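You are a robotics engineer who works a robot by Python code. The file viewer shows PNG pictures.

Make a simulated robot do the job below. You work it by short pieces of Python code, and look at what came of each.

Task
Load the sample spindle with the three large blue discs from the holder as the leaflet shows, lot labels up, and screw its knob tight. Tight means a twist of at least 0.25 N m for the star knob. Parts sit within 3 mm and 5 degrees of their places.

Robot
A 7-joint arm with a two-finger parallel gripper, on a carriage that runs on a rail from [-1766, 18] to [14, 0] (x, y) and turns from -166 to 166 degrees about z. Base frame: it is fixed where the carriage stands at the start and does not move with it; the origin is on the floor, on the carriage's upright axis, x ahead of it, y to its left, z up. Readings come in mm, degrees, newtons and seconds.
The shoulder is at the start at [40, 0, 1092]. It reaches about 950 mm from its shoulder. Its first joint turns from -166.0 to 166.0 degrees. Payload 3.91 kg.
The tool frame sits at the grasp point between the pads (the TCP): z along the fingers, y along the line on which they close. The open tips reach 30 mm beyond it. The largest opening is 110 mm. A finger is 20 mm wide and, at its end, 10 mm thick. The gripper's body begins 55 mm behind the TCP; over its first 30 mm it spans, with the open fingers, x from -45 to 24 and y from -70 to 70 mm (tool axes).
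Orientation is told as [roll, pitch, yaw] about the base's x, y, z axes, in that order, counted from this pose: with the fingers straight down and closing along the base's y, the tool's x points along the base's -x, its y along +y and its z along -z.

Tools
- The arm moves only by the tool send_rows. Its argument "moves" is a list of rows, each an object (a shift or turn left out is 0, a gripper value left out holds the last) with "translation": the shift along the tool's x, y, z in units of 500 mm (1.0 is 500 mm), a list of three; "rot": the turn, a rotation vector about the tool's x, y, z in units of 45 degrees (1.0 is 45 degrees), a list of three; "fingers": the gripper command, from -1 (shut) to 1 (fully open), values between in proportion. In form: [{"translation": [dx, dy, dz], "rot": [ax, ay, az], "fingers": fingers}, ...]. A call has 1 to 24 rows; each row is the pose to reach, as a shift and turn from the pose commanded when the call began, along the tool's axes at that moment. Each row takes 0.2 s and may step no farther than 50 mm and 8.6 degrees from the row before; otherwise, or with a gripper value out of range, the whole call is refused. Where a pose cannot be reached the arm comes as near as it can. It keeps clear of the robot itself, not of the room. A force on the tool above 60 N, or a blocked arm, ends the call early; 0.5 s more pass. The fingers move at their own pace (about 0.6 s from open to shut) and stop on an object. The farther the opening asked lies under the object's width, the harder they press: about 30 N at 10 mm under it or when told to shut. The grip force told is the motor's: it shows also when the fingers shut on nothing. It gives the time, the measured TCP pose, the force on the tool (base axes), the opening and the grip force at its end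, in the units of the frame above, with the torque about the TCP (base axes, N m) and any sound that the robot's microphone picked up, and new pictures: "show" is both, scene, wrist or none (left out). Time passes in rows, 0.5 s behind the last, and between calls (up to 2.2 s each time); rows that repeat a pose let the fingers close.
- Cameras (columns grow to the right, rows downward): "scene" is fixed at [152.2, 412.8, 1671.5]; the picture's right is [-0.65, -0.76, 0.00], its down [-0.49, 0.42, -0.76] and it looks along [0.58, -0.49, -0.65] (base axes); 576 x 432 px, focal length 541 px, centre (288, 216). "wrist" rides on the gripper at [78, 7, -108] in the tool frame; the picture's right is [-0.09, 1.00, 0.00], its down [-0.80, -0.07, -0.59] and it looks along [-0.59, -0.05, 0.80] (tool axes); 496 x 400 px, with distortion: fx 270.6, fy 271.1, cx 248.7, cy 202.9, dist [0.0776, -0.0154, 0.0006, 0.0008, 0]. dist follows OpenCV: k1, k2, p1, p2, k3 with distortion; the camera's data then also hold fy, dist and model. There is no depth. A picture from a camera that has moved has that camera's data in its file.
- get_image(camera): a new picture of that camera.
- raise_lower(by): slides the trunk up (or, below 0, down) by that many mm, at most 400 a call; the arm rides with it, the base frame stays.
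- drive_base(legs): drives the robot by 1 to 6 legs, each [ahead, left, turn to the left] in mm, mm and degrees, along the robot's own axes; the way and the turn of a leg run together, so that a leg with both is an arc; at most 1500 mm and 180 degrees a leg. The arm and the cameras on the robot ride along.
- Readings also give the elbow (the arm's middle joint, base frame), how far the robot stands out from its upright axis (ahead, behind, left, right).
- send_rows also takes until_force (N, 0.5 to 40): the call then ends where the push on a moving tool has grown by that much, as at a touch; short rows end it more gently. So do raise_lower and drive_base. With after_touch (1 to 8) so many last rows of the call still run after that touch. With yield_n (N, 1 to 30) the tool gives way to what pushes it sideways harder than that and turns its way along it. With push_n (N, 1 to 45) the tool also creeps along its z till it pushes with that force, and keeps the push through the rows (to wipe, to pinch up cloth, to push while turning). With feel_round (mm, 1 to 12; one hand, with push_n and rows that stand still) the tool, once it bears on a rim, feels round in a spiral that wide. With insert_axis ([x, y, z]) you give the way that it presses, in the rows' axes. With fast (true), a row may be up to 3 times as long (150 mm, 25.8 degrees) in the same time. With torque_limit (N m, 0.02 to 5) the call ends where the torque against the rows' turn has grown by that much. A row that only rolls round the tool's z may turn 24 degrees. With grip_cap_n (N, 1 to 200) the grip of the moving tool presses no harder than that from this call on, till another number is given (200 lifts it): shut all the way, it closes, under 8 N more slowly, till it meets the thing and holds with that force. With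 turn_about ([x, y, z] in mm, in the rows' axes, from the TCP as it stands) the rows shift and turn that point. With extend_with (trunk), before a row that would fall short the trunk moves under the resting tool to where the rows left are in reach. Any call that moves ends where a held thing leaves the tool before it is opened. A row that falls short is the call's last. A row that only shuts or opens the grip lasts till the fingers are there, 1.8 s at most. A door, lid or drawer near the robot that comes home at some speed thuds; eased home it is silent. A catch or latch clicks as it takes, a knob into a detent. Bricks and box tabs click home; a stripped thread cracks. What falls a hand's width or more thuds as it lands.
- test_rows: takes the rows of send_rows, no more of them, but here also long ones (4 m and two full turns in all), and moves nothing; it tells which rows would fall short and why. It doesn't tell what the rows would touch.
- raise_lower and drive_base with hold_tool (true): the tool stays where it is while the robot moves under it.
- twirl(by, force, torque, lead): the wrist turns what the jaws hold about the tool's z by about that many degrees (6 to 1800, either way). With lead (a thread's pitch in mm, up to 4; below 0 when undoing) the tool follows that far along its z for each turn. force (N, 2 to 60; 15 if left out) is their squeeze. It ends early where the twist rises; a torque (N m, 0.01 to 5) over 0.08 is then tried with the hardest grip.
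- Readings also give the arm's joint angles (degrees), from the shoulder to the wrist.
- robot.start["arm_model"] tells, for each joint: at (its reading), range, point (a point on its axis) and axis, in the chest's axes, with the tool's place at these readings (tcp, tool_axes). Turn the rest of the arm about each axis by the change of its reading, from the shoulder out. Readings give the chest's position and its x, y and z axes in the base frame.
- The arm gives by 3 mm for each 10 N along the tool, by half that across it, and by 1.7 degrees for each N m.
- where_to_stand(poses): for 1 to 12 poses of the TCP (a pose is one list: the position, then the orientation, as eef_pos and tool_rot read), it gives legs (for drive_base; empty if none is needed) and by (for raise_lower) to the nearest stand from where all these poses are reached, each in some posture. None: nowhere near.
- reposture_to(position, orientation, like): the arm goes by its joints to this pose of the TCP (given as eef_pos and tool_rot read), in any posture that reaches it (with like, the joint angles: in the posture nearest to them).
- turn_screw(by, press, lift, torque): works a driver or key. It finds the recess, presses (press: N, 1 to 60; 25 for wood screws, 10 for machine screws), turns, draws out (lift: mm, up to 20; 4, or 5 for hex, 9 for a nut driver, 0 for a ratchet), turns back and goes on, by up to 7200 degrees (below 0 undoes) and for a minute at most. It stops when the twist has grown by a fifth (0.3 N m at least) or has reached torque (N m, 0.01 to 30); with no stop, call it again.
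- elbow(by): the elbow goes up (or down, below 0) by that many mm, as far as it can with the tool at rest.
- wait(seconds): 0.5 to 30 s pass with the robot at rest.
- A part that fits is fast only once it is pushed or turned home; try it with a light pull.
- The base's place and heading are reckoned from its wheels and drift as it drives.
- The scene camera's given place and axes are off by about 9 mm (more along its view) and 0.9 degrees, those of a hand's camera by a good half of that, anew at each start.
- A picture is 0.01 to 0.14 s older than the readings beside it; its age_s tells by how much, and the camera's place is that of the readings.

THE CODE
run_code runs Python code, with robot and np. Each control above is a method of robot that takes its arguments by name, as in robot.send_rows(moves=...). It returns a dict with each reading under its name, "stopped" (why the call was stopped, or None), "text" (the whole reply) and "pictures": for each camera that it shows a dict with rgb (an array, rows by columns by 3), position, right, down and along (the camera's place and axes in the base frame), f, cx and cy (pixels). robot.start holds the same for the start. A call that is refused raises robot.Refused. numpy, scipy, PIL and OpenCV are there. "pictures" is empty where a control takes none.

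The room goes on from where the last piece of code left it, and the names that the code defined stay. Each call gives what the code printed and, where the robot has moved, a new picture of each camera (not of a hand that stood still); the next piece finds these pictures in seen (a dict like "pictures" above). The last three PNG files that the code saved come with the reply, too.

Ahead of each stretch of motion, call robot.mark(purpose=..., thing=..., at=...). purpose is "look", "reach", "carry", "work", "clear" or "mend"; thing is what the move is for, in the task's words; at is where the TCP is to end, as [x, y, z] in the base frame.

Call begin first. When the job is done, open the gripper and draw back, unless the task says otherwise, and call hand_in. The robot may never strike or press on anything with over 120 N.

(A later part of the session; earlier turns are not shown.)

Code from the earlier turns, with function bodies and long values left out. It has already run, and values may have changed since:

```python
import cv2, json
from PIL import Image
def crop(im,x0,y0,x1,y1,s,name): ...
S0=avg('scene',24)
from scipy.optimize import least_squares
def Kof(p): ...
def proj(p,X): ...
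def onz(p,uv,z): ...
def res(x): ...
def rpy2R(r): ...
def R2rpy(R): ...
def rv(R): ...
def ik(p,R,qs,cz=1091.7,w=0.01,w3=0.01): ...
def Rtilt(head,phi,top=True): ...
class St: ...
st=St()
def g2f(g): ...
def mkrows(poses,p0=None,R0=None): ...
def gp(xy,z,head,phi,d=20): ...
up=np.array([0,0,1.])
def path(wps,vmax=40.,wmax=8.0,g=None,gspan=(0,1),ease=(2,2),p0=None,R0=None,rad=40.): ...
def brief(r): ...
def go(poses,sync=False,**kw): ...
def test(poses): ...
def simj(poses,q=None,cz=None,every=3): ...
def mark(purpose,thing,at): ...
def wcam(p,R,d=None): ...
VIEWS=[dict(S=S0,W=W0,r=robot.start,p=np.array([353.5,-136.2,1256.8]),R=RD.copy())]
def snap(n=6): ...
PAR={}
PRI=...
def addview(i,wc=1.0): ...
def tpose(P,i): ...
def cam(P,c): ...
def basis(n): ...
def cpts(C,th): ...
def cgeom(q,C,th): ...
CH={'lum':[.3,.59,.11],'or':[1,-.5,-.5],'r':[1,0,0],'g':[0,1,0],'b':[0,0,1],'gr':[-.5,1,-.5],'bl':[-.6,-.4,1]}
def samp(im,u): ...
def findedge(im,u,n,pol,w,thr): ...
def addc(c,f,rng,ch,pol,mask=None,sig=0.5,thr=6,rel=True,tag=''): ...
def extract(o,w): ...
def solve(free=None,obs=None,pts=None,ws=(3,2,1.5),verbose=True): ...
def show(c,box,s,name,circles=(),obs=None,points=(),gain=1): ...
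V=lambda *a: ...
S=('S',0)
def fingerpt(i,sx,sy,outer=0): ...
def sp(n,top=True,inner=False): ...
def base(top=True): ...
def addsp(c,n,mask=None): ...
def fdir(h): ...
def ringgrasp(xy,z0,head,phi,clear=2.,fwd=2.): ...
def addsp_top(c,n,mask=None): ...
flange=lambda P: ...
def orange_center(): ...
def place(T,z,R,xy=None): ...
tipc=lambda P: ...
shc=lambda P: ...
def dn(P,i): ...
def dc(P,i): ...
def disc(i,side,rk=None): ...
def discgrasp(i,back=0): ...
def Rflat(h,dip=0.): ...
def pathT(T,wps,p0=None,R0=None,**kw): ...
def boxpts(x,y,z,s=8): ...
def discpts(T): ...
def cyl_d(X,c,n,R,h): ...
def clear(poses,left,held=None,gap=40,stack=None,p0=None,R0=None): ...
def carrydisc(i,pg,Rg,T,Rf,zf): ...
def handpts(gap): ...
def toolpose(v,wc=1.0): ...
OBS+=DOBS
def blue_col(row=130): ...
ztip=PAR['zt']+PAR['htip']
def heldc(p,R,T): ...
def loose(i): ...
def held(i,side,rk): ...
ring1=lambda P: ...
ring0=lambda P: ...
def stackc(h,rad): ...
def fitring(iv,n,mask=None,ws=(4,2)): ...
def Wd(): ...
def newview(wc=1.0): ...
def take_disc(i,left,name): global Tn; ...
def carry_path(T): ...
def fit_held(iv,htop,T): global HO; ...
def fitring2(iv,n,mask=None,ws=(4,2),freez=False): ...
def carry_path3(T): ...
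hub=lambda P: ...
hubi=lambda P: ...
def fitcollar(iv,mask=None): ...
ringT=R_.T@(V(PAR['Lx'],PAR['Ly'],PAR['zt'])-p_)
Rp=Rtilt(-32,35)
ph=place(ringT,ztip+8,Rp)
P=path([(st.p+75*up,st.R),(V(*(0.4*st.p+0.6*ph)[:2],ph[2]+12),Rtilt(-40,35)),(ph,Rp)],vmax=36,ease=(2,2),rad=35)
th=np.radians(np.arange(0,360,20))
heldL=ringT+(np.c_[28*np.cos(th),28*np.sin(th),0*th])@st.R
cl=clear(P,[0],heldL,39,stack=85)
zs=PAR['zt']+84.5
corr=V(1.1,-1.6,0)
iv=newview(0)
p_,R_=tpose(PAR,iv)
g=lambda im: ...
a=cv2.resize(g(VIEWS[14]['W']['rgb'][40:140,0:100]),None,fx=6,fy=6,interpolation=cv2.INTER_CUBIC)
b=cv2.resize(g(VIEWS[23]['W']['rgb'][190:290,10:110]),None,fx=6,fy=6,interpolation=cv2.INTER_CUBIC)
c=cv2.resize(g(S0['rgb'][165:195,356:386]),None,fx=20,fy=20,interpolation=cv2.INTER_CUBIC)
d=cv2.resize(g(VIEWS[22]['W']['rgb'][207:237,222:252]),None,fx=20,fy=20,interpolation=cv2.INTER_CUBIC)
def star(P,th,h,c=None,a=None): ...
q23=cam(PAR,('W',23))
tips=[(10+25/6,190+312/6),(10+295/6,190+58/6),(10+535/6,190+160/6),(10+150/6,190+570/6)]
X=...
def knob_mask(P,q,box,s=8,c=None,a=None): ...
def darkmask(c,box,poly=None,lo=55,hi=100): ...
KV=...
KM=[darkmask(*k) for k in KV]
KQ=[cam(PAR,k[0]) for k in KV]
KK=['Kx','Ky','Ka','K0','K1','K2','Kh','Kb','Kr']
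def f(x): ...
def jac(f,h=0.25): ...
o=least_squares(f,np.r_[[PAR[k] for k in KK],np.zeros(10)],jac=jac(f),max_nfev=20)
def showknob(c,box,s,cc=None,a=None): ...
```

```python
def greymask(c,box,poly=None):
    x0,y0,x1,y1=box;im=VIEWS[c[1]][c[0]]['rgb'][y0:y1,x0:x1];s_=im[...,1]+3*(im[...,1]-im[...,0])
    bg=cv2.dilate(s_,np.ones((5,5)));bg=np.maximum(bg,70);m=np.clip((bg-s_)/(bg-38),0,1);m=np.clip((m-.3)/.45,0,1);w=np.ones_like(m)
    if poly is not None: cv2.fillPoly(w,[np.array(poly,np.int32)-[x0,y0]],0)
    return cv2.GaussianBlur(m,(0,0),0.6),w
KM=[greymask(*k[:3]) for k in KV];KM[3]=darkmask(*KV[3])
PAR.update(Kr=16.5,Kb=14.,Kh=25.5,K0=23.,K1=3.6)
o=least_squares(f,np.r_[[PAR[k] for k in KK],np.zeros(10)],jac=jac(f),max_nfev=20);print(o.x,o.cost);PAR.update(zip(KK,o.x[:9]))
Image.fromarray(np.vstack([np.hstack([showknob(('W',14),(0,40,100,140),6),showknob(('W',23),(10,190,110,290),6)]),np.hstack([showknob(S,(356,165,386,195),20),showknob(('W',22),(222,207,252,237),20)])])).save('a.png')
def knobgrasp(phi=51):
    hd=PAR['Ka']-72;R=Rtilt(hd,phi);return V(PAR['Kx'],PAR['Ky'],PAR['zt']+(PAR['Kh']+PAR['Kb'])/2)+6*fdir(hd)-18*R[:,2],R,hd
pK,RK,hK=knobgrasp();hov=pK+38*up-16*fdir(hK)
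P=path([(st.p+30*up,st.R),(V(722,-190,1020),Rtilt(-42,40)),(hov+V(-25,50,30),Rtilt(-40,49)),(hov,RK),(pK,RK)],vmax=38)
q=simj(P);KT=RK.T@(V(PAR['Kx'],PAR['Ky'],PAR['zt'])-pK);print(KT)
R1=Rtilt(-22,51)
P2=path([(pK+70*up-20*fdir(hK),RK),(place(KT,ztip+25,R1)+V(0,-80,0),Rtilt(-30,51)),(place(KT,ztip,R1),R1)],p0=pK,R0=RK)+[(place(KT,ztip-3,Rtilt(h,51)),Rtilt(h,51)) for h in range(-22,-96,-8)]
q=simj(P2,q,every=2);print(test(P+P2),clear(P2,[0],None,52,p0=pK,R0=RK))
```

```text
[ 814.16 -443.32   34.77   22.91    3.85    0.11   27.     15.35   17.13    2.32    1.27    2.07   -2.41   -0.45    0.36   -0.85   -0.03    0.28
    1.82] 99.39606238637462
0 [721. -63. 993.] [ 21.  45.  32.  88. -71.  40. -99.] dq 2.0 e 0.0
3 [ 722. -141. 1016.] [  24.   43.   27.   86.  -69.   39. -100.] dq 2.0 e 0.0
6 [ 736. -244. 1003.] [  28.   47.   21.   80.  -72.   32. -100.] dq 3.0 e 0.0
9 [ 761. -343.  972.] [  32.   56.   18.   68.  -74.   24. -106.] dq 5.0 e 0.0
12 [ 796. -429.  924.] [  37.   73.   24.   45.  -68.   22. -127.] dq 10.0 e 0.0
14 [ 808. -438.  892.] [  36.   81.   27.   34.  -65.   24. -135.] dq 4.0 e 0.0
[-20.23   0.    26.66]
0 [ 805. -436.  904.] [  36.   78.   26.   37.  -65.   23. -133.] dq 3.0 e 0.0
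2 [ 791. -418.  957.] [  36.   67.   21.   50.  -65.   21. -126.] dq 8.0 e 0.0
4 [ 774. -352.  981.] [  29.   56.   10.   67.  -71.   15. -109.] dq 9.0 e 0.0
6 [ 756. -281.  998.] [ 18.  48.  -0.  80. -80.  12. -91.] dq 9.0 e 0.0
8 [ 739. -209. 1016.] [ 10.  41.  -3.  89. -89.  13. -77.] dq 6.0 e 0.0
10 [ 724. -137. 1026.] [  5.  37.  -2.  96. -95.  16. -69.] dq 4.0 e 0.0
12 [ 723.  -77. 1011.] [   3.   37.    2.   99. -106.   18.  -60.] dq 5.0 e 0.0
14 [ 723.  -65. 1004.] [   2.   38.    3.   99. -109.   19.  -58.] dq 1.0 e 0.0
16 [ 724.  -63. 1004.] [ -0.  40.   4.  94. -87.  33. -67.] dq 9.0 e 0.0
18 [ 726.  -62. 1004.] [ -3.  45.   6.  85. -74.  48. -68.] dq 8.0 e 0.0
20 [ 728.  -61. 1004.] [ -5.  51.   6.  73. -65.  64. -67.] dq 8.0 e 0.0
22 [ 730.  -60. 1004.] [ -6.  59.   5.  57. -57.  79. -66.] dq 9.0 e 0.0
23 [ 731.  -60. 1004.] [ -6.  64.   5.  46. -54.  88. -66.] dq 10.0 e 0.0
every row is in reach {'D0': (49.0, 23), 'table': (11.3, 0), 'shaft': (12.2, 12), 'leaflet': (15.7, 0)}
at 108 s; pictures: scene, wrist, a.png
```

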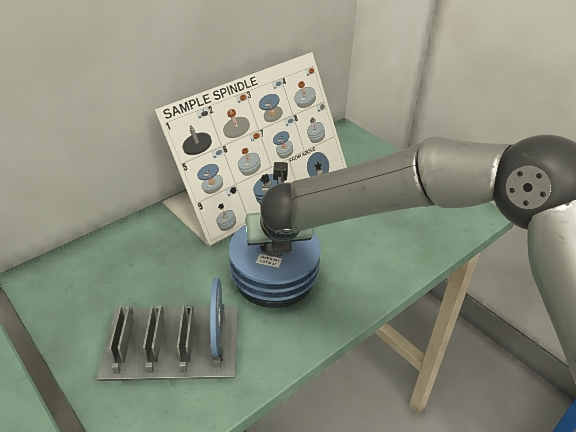

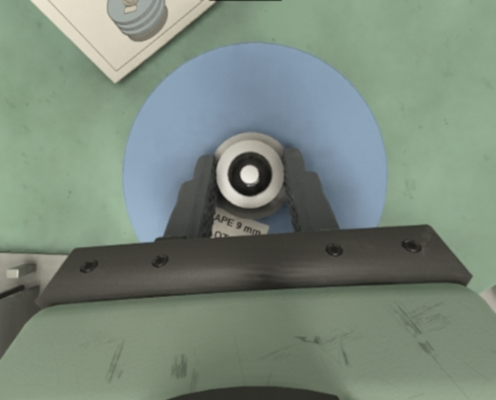

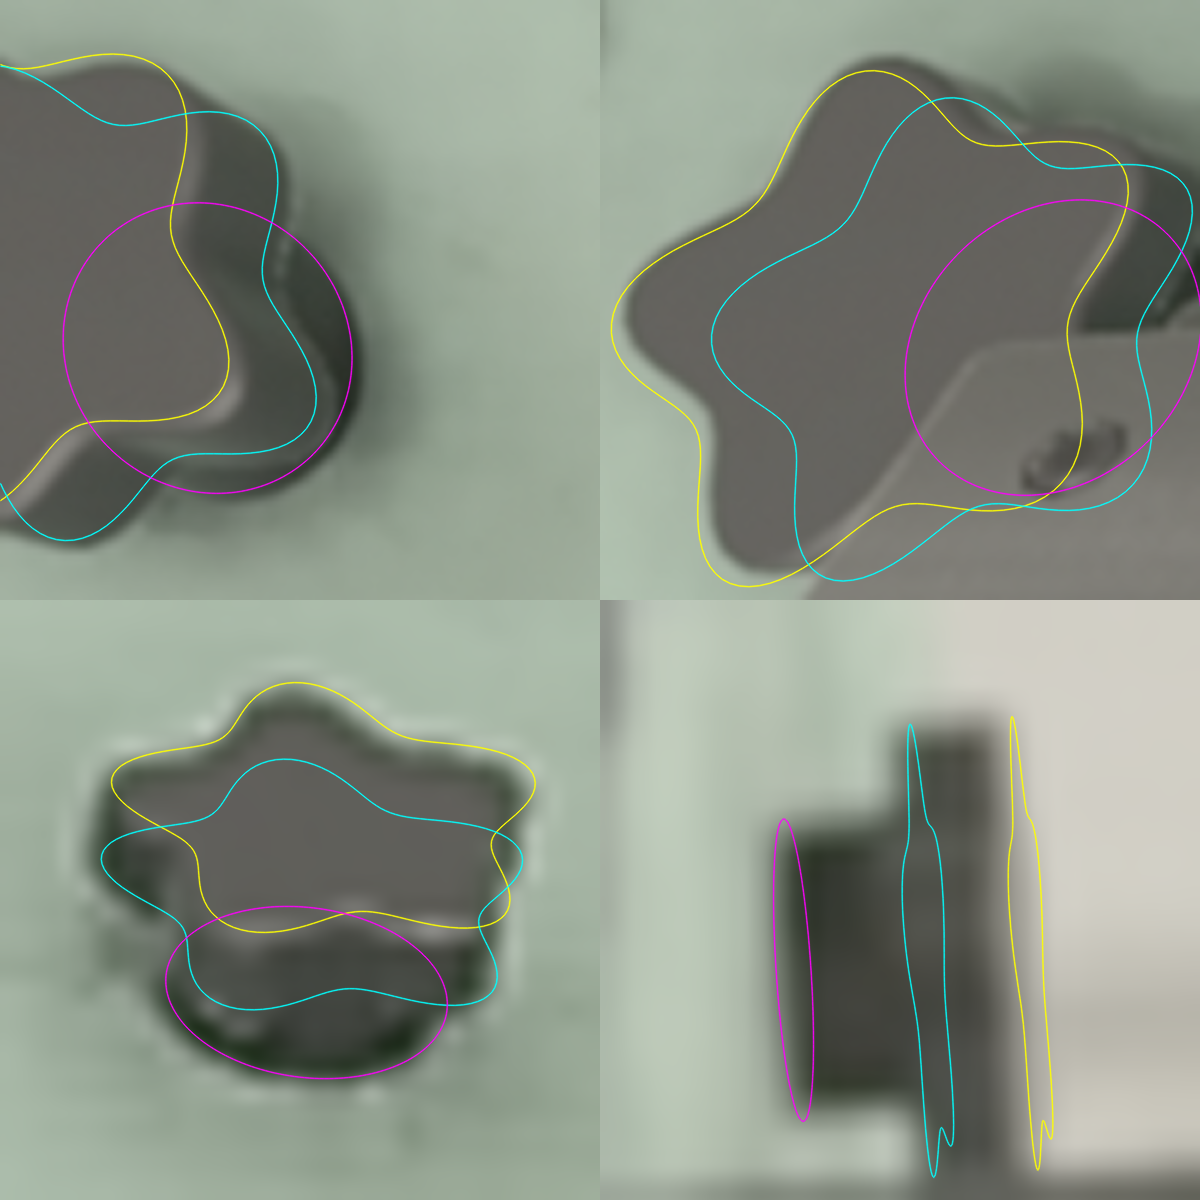

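```python
PAR.update(Kh=26.,Kb=14.,Kr=16.5)
pK,RK,hK=knobgrasp();hov=pK+36*up-16*fdir(hK)
mark('clear','steel collar',st.p+25*up)
r=go([(st.p+1.0*up,st.R,54),(st.p+1.5*up,st.R,54),(st.p+9*up,st.R,54),(st.p+25*up-3*fdir(-32),st.R,54)])
iv=newview();crop(VIEWS[iv]['W']['rgb'],170,100,330,250,6,'b.png')
P=path([(st.p+V(-2,-25,22),st.R),(V(722,-190,1022),Rtilt(-42,40)),(hov+V(-25,50,30),Rtilt(-40,49)),(hov,RK)],vmax=38,ease=(1,2),g=74,gspan=(0.2,1))
cl=clear(P,[0],None,54,stack=85);print(len(P),cl);assert cl['shaft'][0]>8
mark('reach','star knob',pK)
r=go(P); iv=newview(); ivK=iv
Image.fromarray(showknob(('W',iv),(150,90,350,250),6)).save('a.png')
show(('S',iv),(250,220,300,270),18,'c.png',circles=[stackc(104.5,19.8),stackc(87.8,27.9),tipc(PAR)])
```

```text
{'stopped': None, 'clock': 109.9, 'eef_pos': [718.6, -63.0, 1005.4], 'tool_rot': [-0.1, 34.9, 147.9], 'ft_force': [0.3, 0.1, -0.2], 'moment': [-0.01, 0.03, 0.01], 'finger_gap': 54.4, 'grasp_force': 0.0, 'joint angles': [22.1, 43.8, 33.5, 87.9, -69.6, 41.3, -99.9], 'chest position': [0.5, 0.1, 1091.7]}
  >> ["joints allow a turn about the tool's z of: [360.0, -70.0]"]
  err [-0.32 -1.18 -0.52] [ 0.12  0.04 -0.04]
view 35
13 {'D0': (92.6, 0), 'table': (40.0, 12), 'shaft': (10.1, 0), 'leaflet': (29.0, 12), 'stack': (35.8, 0)}
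{'stopped': None, 'clock': 113.0, 'eef_pos': [794.9, -429.8, 928.0], 'tool_rot': [0.1, 51.0, 142.7], 'ft_force': [0.3, 0.0, 0.3], 'moment': [0.02, 0.01, 0.02], 'finger_gap': 74.2, 'grasp_force': 0.0, 'joint angles': [38.5, 73.3, 29.2, 45.7, -74.6, 23.8, -124.8], 'chest position': [0.4, 0.1, 1092.1]}
  >> ["joints allow a turn about the tool's z of: [360.0, -50.0]"]
  err [-0.16 -0.99  0.83] [-0.05  0.04 -0.15]
view 36
at 113 s; pictures: scene, wrist, b.png, a.png, c.png
```

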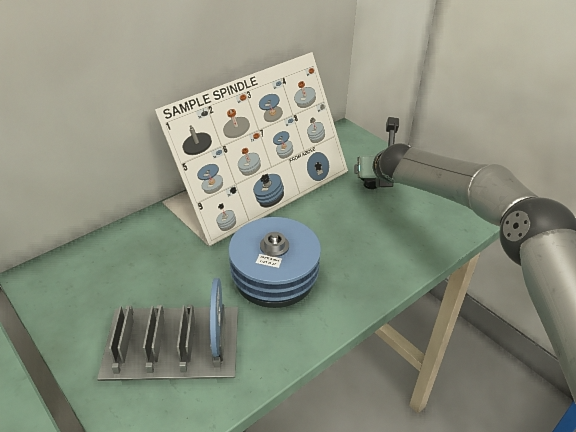

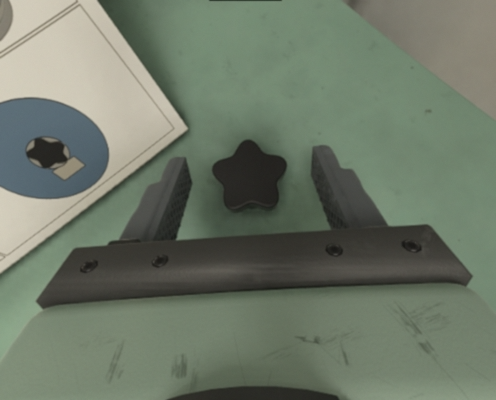

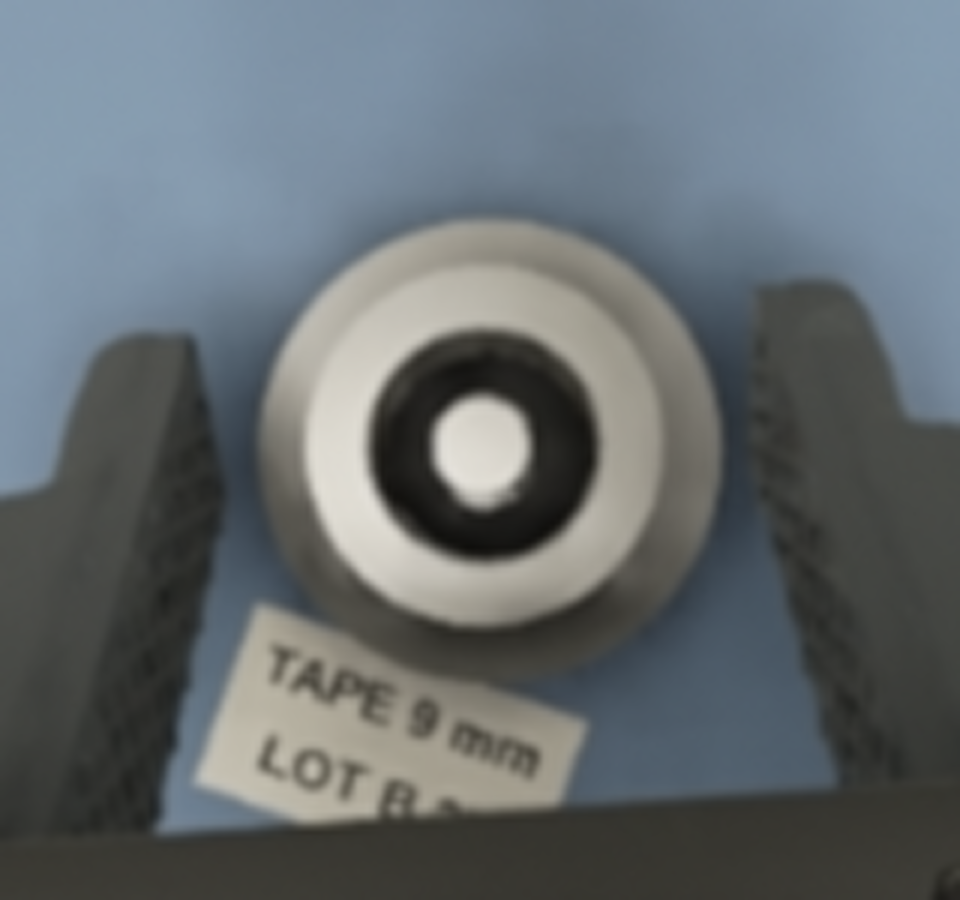

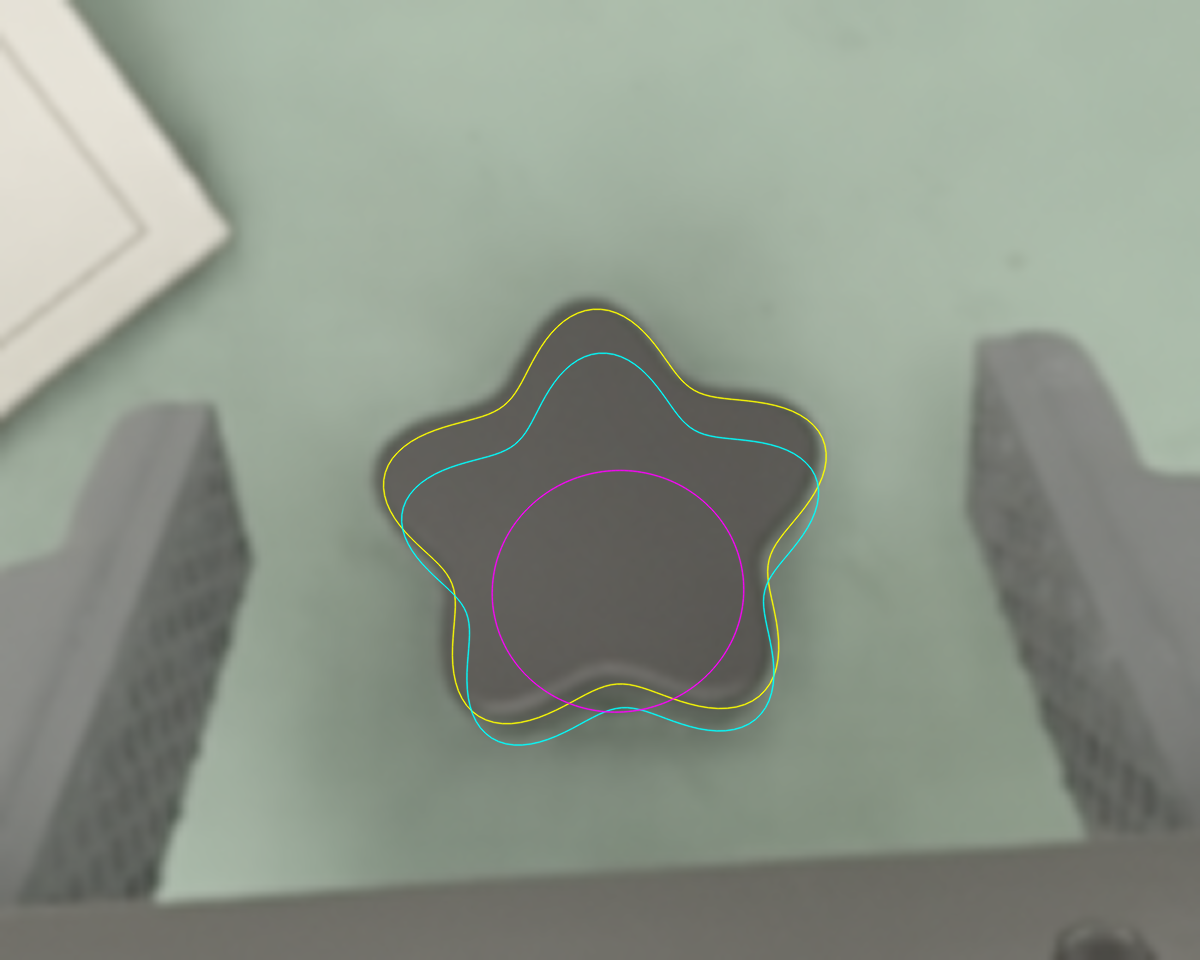

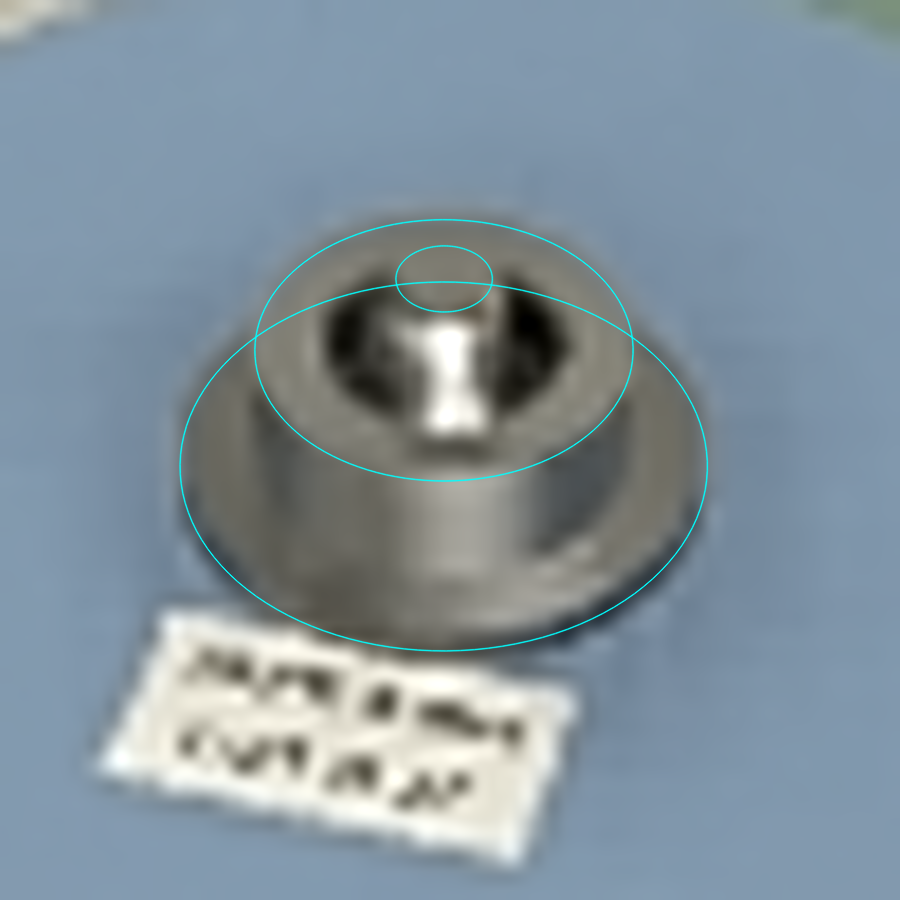

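```python
def fitstar(c,cc,a,free=('x','y','a'),mask=None,ws=(4,2.5,1.5),ch='g',thr=4,shape=False):
    q=cam(PAR,c);im=q['rgb']@np.array(CH[ch]);names=list(free)+(['K0','K1','K2'] if shape else [])
    val=dict(x=cc[0],y=cc[1],z=cc[2],a=a,K0=PAR['K0'],K1=PAR['K1'],K2=PAR['K2']);th=np.arange(0,360,3.)
    def geo(vl,th,h=None):
        P=dict(PAR);P.update({k:vl[k] for k in ('K0','K1','K2')});c_=V(vl['x'],vl['y'],vl['z']);h=P['Kh']-0.3 if h is None else h
        u=proj(q,star(P,th,h,c_,vl['a']));t=proj(q,star(P,th+.3,h,c_,vl['a']))-u;t/=np.linalg.norm(t,axis=1)[:,None];n=np.c_[t[:,1],-t[:,0]]
        n*=np.sign(((u-proj(q,c_+h*up))*n).sum());return u,n
    for w in ws:
        u,n=geo(val,th);ub,_=geo(val,th,PAR['Kb']);e,ok=findedge(im,u,n,1,w,thr);ok&=((ub-u)*n).sum(1)<0.2
        if mask is not None: ok&=mask(e[:,0],e[:,1])
        def f_(x):
            vl=dict(val);vl.update(zip(names,x));u,n=geo(vl,th[ok]);return ((u-e[ok])*n).sum(1)
        o=least_squares(f_,[val[k] for k in names],loss='soft_l1',f_scale=.4);val.update(zip(names,o.x))
    print({k:round(float(v_),2) for k,v_ in val.items()},ok.sum(),np.std(o.fun).round(2))
    if shape: PAR.update({k:val[k] for k in ('K0','K1','K2')})
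    return V(val['x'],val['y'],val['z']),val['a']
cK,aK=fitstar(('W',iv),V(PAR['Kx'],PAR['Ky'],PAR['zt']),PAR['Ka'],shape=True);PAR.update(Kx=cK[0],Ky=cK[1],Ka=aK)
p_,R_=tpose(PAR,iv);offc=p_-st.p;print(offc)
pK,RK,hK=knobgrasp();pK[:2]-=0.5*offc[:2]
t=test([(pK,RK)]);assert t.startswith('every'),t
mark('reach','star knob',pK)
r=go(path([(pK,RK)],vmax=15,ease=(1,2)))
im=robot.get_image(camera='wrist')['pictures']['wrist']['rgb'].astype(float);e=proj(wcam(st.p,st.R,Wd()),cK+26*up);x,y=e.astype(int);pt=im[y-15:y+15,x-22:x+22];print((pt[...,1]-pt[...,0]).mean(),pt.mean())
assert abs(r['ft_force'][2])<2 and (pt[...,1]-pt[...,0]).mean()<2
r=go([(st.p,st.R,0)])
iv=newview();cK,aK=fitstar(('W',iv),cK,aK,mask=lambda x,y:np.abs(x-251)<37)
fitstar(('W',iv),cK,aK,free='xyza',mask=lambda x,y:np.abs(x-251)<37)
p_,R_=tpose(PAR,iv);KT=R_.T@(cK-p_);print(KT,aK-72-hK);ivKg=iv
Image.fromarray(showknob(('W',iv),(150,90,350,250),6,cK,aK)).save('a.png')
```

```text
{'x': 815.69, 'y': -443.31, 'z': 859.84, 'a': 34.63, 'K0': 23.42, 'K1': 3.82, 'K2': 0.06} 74 0.1
[-0.33 -0.16  0.14]
{'stopped': None, 'clock': 114.3, 'eef_pos': [808.6, -439.2, 892.4], 'tool_rot': [0.1, 51.0, 142.7], 'ft_force': [-0.6, -0.6, 0.2], 'moment': [-0.02, 0.0, 0.01], 'finger_gap': 74.2, 'grasp_force': 0.1, 'joint angles': [36.8, 81.9, 32.8, 33.3, -71.2, 25.2, -134.0], 'chest position': [0.5, 0.1, 1092.1]}
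  >> ["joints allow a turn about the tool's z of: [350.0, -40.0]"]
  err [-0.9  -0.82  1.23] [-0.05  0.04 -0.01]
-1.4416666666666667 41.77121212121212
{'stopped': None, 'clock': 115.3, 'eef_pos': [808.6, -439.1, 892.4], 'tool_rot': [0.1, 51.0, 142.7], 'ft_force': [-0.1, 0.7, 0.2], 'moment': [0.03, -0.02, 0.02], 'finger_gap': 52.0, 'grasp_force': 29.5, 'joint angles': [36.8, 81.9, 32.8, 33.3, -71.2, 25.2, -134.0], 'chest position': [0.4, 0.1, 1092.1]}
  >> ['mean force: [0.08, -0.22, 0.16]', "joints allow a turn about the tool's z of: [350.0, -40.0]"]
  err [-0.9  -0.72  1.23] [-0.05  0.04 -0.01]
view 37
{'x': 815.54, 'y': -443.99, 'z': 859.84, 'a': 34.46, 'K0': 23.42, 'K1': 3.82, 'K2': 0.06} 60 0.15
{'x': 815.34, 'y': -443.86, 'z': 860.32, 'a': 34.47, 'K0': 23.42, 'K1': 3.82, 'K2': 0.06} 61 0.13
[-19.35  -0.07  26.78] -0.17457930043462966
at 115 s; pictures: scene, wrist, a.png
```

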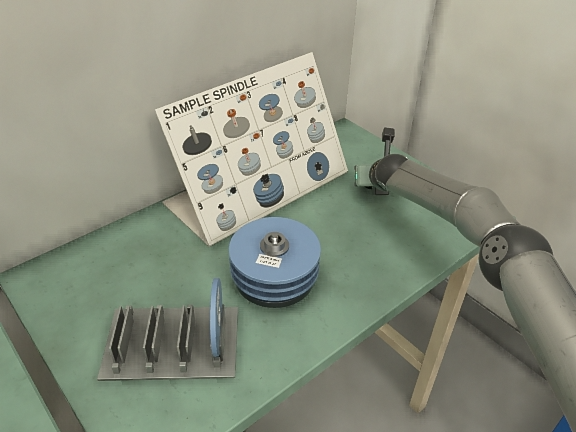

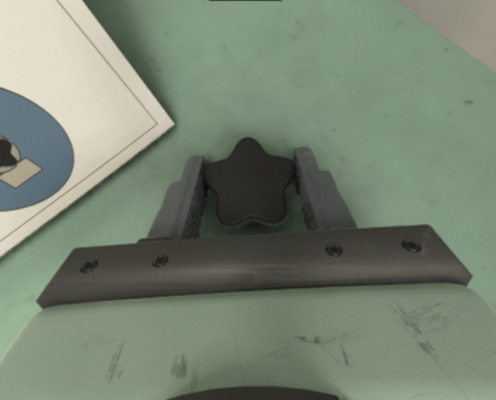

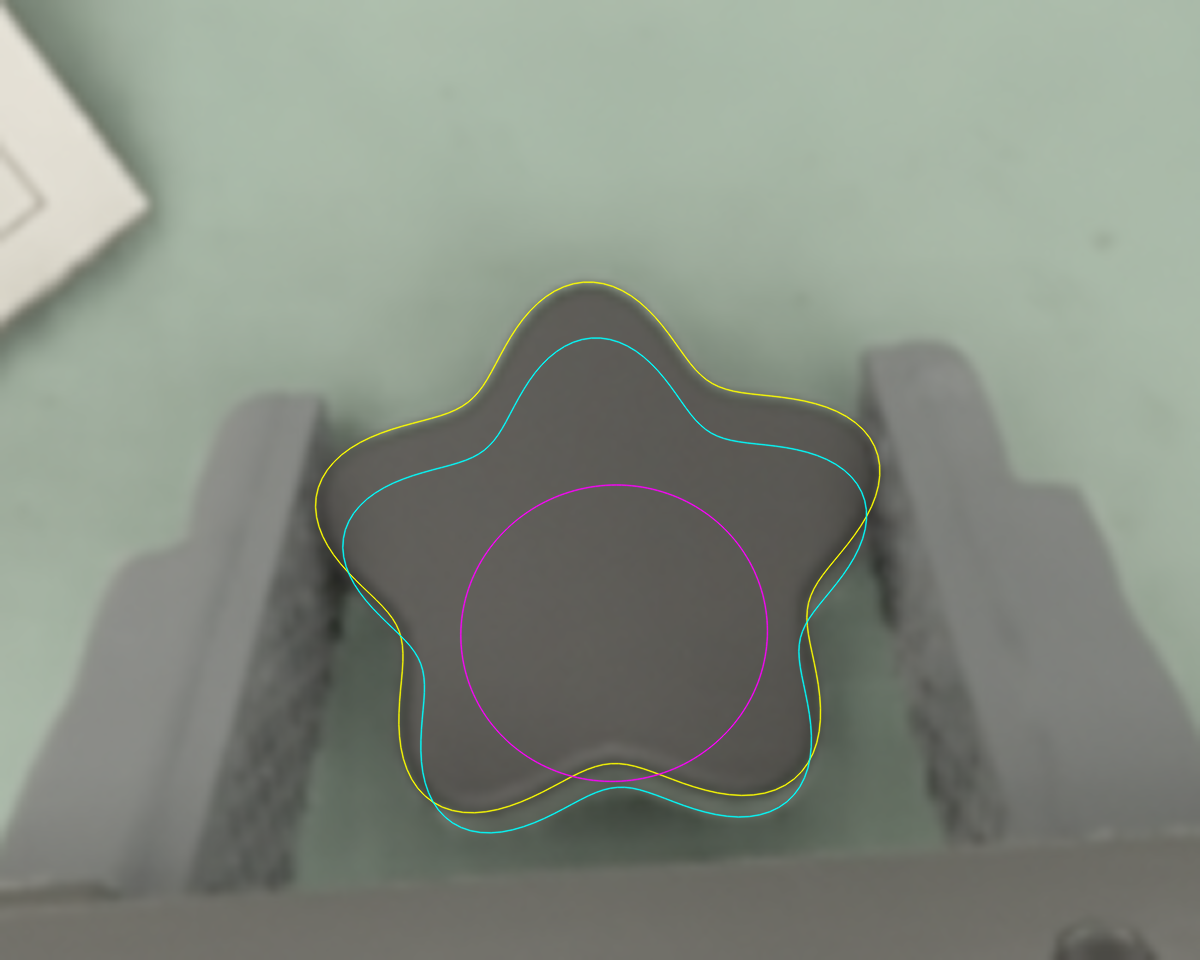

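```python
H1=-24;R1=Rtilt(H1,51);ph=place(KT,ztip+7,R1)
P=path([(st.p+70*up-22*fdir(hK),st.R),(V(*(0.2*st.p+0.8*ph)[:2],ph[2]+16),Rtilt(-30,51)),(ph,R1)],vmax=36,ease=(2,3),rad=35)
print(len(P),test(P))
mark('carry','star knob',place(KT,ztip-2,R1))
r=go(P); iv=newview(); ivKh=iv
# where the top disc lies relative to the stud, from the view after the collar was let go
def fitview(iv,obsf,free=(0,1,2),ws=(3,2)):
    n0=len(OBS);obsf(('W',iv));o=OBS[n0:];del OBS[n0:]
    for k in range(3): PRI[f'v{iv}_{k}']=(0,2.5)
    solve([f'v{iv}_{k}' for k in free],o,[],ws=ws,verbose=False);print('dv',[round(float(PAR[f'v{iv}_{k}']),2) for k in range(6)],[(len(x['e']),round(float(np.std(x['res'])),2)) for x in o]);return o
PAR.update(Ex=PAR['sx'],Ey=PAR['sy'],Er=87.1)
topd=lambda P:(V(P['Ex'],P['Ey'],P['zt']+84.5),P['Er'])
def ob35(c): addc(c,tipc,(0,360),'lum',-1,lambda x,y:y<178);addc(c,lambda P:stackc(104.5,19.77),(0,360),'r',-1)
PAR['v35_2']=-1.5
fitview(35,ob35,free=(0,1))
n0=len(OBS);addc(('W',35),topd,(0,360),'bl',-1,lambda x,y:y<215);o=OBS[n0:];del OBS[n0:];solve(['Ex','Ey','Er'],o,[],ws=(3,2))
def obtop(c): addc(c,topd,(0,360),'bl',-1,lambda x,y:y<218)
o=fitview(iv,obtop)
p_,R_=tpose(PAR,iv);print(p_+R_@KT-[PAR['sx'],PAR['sy'],ztip],p_-st.p)
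c2,a2=fitstar(('W',iv),p_+R_@KT,H1,mask=lambda x,y:(np.abs(x-251)<37)&(y<175));print(R_.T@(c2-p_))
show(('W',iv),(100,60,400,260),4,'a.png',obs=o,circles=[tipc(PAR),stackc(104.5,19.8),stackc(87.8,27.9)])
show(('S',iv),(225,190,335,310),9,'b.png',circles=[tipc(PAR),stackc(104.5,19.8),(p_+R_@KT,16.5)])
```

```text
16 every row is in reach
{'stopped': None, 'clock': 118.9, 'eef_pos': [722.8, -63.1, 1014.8], 'tool_rot': [-0.1, 51.0, 155.8], 'ft_force': [0.4, -0.5, -0.6], 'moment': [-0.02, -0.05, 0.02], 'finger_gap': 52.0, 'grasp_force': 30.1, 'joint angles': [17.0, 39.0, 23.5, 98.8, -105.2, 30.2, -67.9], 'chest position': [1.4, 0.4, 1092.1]}
  >> ["joints allow a turn about the tool's z of: [300.0, -110.0]"]
  err [0.38 1.47 1.57] [ 0.06 -0.03 -0.12]
view 38
dv [0.01, 0.58, -1.5, 0.0, 0.0, 0.0] [(11, 0.4), (62, 0.11)]
cost 0.7 46
Ex=729.27±0.12, Ey=-67.62±0.10, Er=86.47±0.09
dv [-0.57, 0.52, -1.48, 0.0, 0.0, 0.0] [(38, 0.11)]
[-0.52  1.58  6.38] [-0.56  1.6  -0.63]
{'x': 729.77, 'y': -66.44, 'z': 980.72, 'a': -24.31, 'K0': 23.42, 'K1': 3.82, 'K2': 0.06} 39 0.08
[-19.38  -0.04  26.74]
at 119 s; pictures: scene, wrist, a.png, b.png
```

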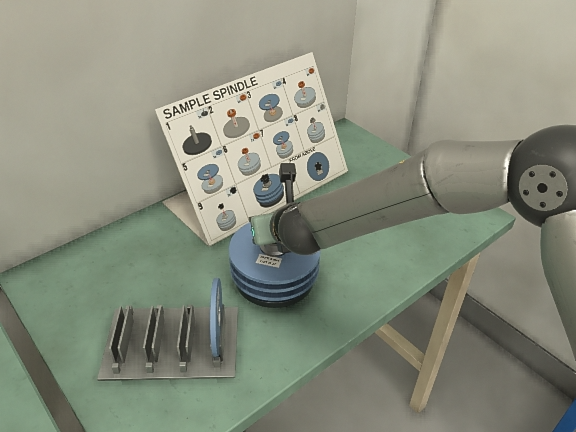

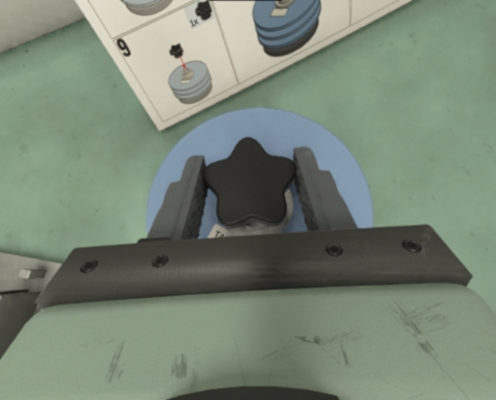

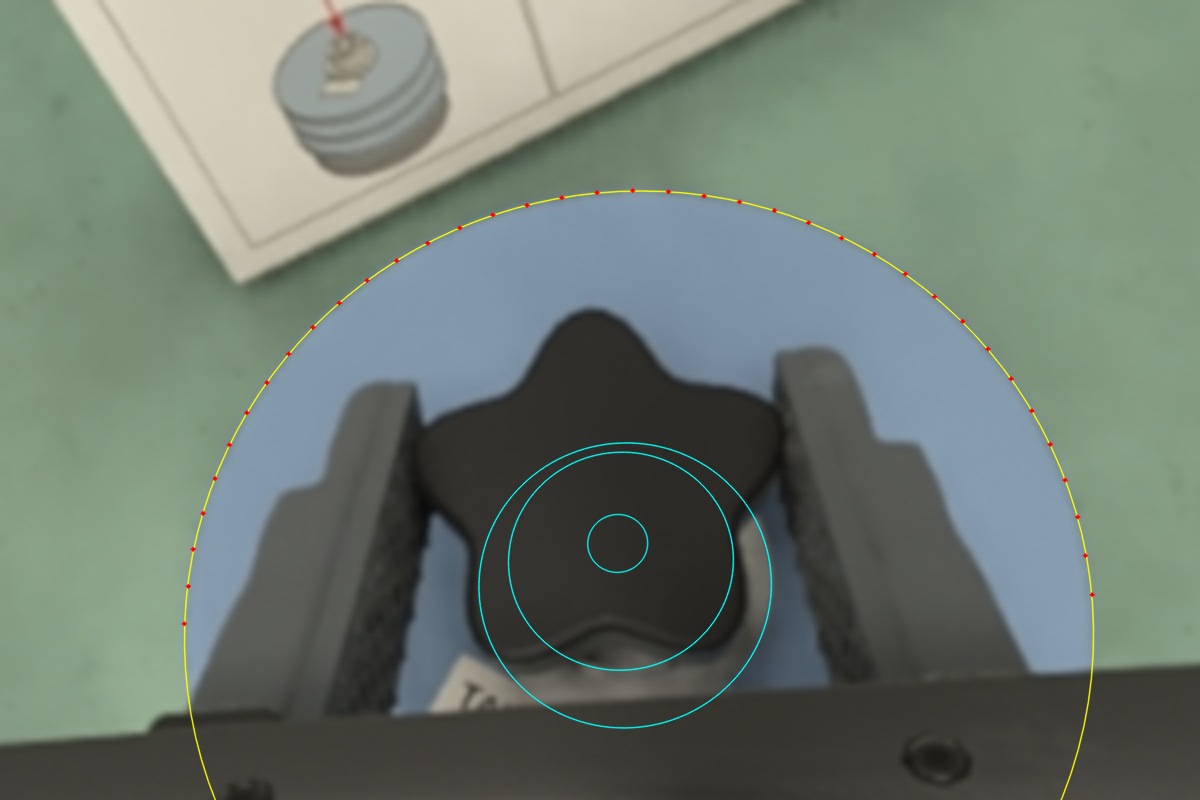

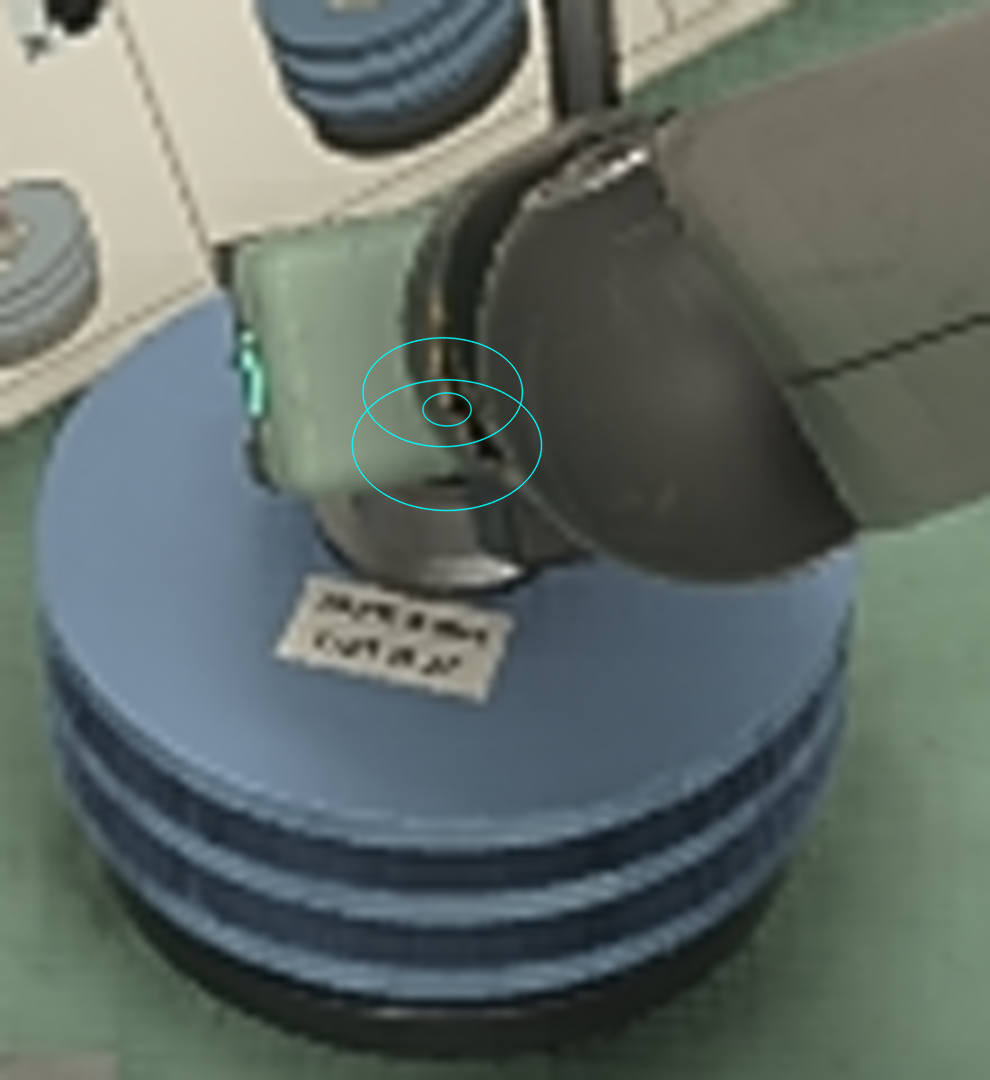

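```python
corr=V(0.5,-1.55,0);pa=st.p+corr
poses=[(st.p+0.7*corr-1.5*up,R1),(pa-3.5*up,R1),(pa-5*up,R1)]+[(pa-(6+k)*up,R1) for k in range(10)]
mark('carry','star knob',pa-10*up)
r=go(poses,until_force=3.5)
iv=newview(0);o=fitview(iv,obtop)
p_,R_=tpose(PAR,iv);print(p_+R_@KT-[PAR['sx'],PAR['sy'],ztip],p_-st.p,st.p-pa)
c2,a2=fitstar(('W',iv),p_+R_@KT,H1,mask=lambda x,y:(np.abs(x-251)<37)&(y<175));print(R_.T@(c2-p_))
Image.fromarray(showknob(('W',iv),(150,90,350,250),6,p_+R_@KT,H1)).save('a.png')
```

```text
{'stopped': "stopped in row 8: the force on the tool changed by as much as was asked; the commanded pose now lies on the row's line, as far along as the tool got", 'clock': 120.9, 'eef_pos': [721.9, -64.7, 1005.0], 'tool_rot': [-0.1, 51.2, 155.8], 'ft_force': [0.4, 0.8, 0.3], 'moment': [0.0, -0.05, 0.03], 'finger_gap': 52.0, 'grasp_force': 30.2, 'joint angles': [17.0, 39.9, 23.2, 99.0, -107.4, 30.3, -65.8], 'chest position': [1.4, 0.4, 1092.0]}
  >> ["joints allow a turn about the tool's z of: [300.0, -180.0]", "stopped in row 8: the force on the tool changed by as much as was asked; the commanded pose now lies on the row's line, as far along as the tool got"]
view 39
dv [-0.31, 0.44, -1.12, 0.0, 0.0, 0.0] [(38, 0.07)]
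[-0.43  0.06 -2.44] [ 0.01  0.21 -1.23] [-1.02  1.42 -8.23]
{'x': 729.78, 'y': -67.93, 'z': 971.9, 'a': -24.41, 'K0': 23.42, 'K1': 3.82, 'K2': 0.06} 39 0.09
[-19.43  -0.03  26.68]
at 121 s; pictures: scene, wrist, a.png
```

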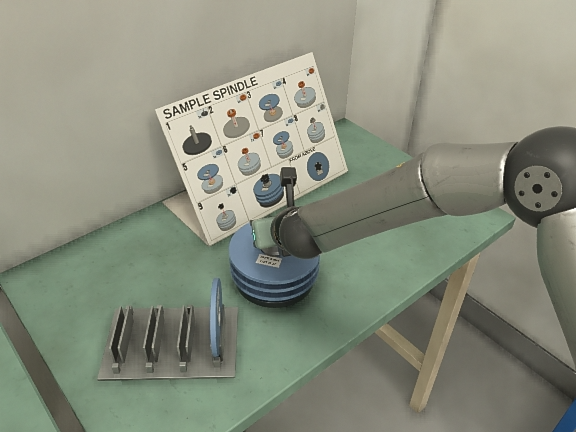

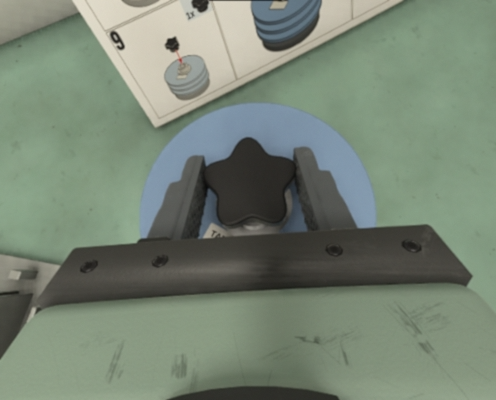

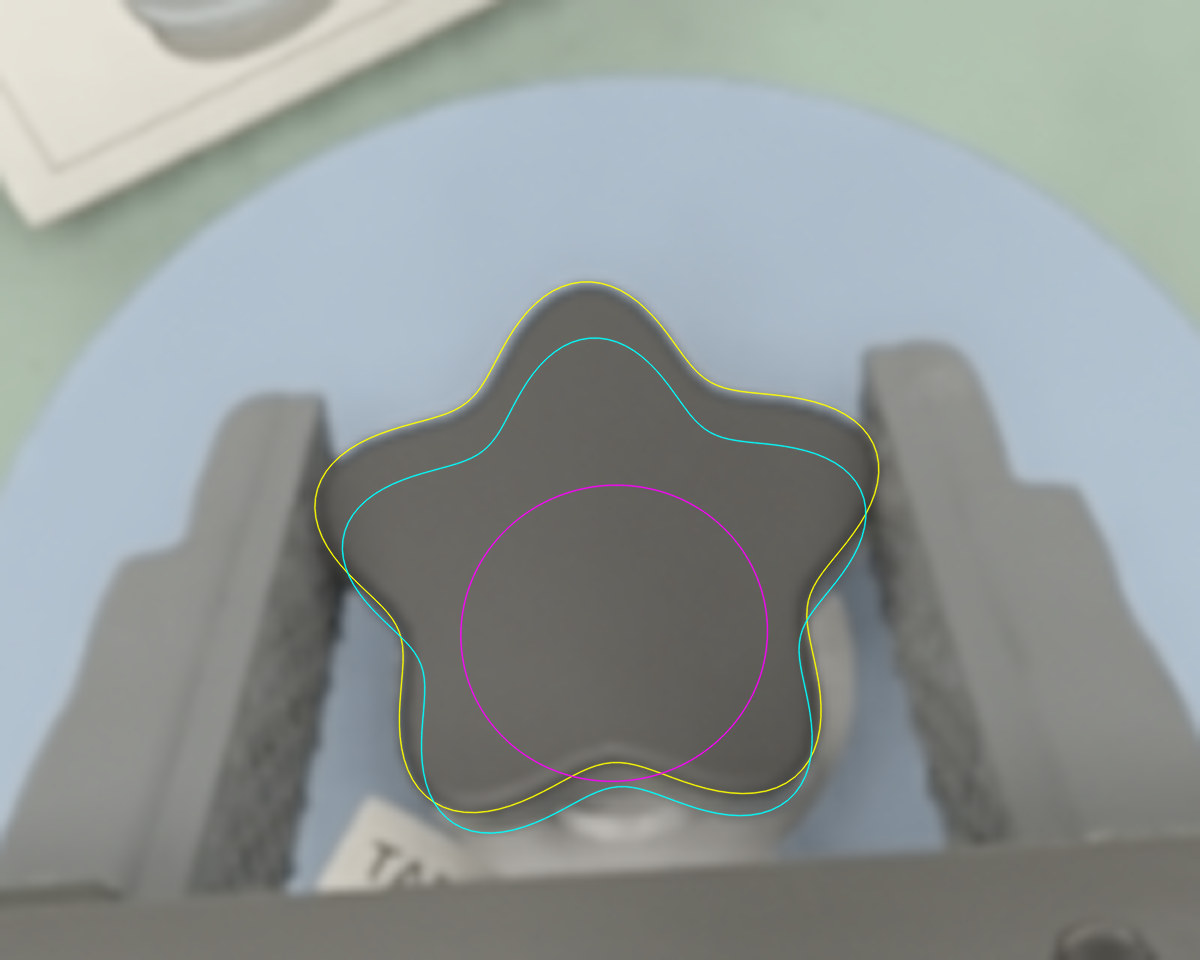

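```python
st.p=pa-8.7*up;st.R=R1
cax=st.p+st.R@KT
def tw(h,dz,c=None): 
    R=Rtilt(h,51);return ((cax if c is None else c)-dz*up-R@KT,R)
angs=[1.5,4.5,9,14,19,24,29,33,36]
poses=[tw(H1-a,min(1.2,0.6+0.13*a)+a/360*1.75) for a in angs]
mark('work','star knob',tw(H1-72,1.6)[0])
r=go(poses,torque_limit=0.2)
iv=newview(0);o=fitview(iv,obtop)
p_,R_=tpose(PAR,iv);print(p_+R_@KT-[PAR['sx'],PAR['sy'],ztip],p_-st.p)
c2,a2=fitstar(('W',iv),p_+R_@KT,H1-36,mask=lambda x,y:(np.abs(x-251)<37)&(y<175));print(R_.T@(c2-p_))
Image.fromarray(showknob(('W',iv),(150,90,350,250),6,p_+R_@KT,H1-36)).save('a.png')
```

```text
{'stopped': None, 'clock': 123.1, 'eef_pos': [725.7, -59.9, 1005.7], 'tool_rot': [-0.1, 51.1, 119.8], 'ft_force': [2.2, 1.9, 2.4], 'moment': [-0.07, -0.22, 0.07], 'finger_gap': 52.0, 'grasp_force': 29.9, 'joint angles': [6.0, 48.7, 21.3, 80.9, -80.3, 61.7, -65.0], 'chest position': [1.5, 0.6, 1092.0]}
  >> ["joints allow a turn about the tool's z of: [240.0, -100.0]"]
  err [-0.77  2.22  2.54] [-0.06 -0.1  -0.12]
view 40
dv [-0.03, 0.24, -1.67, 0.0, 0.0, 0.0] [(39, 0.09)]
[-0.48  0.12 -2.6 ] [-1.02  1.72  0.46]
{'x': 729.8, 'y': -67.83, 'z': 971.74, 'a': -60.37, 'K0': 23.42, 'K1': 3.82, 'K2': 0.06} 39 0.08
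[-19.4   -0.05  26.71]
at 123 s; pictures: scene, wrist, a.png
```

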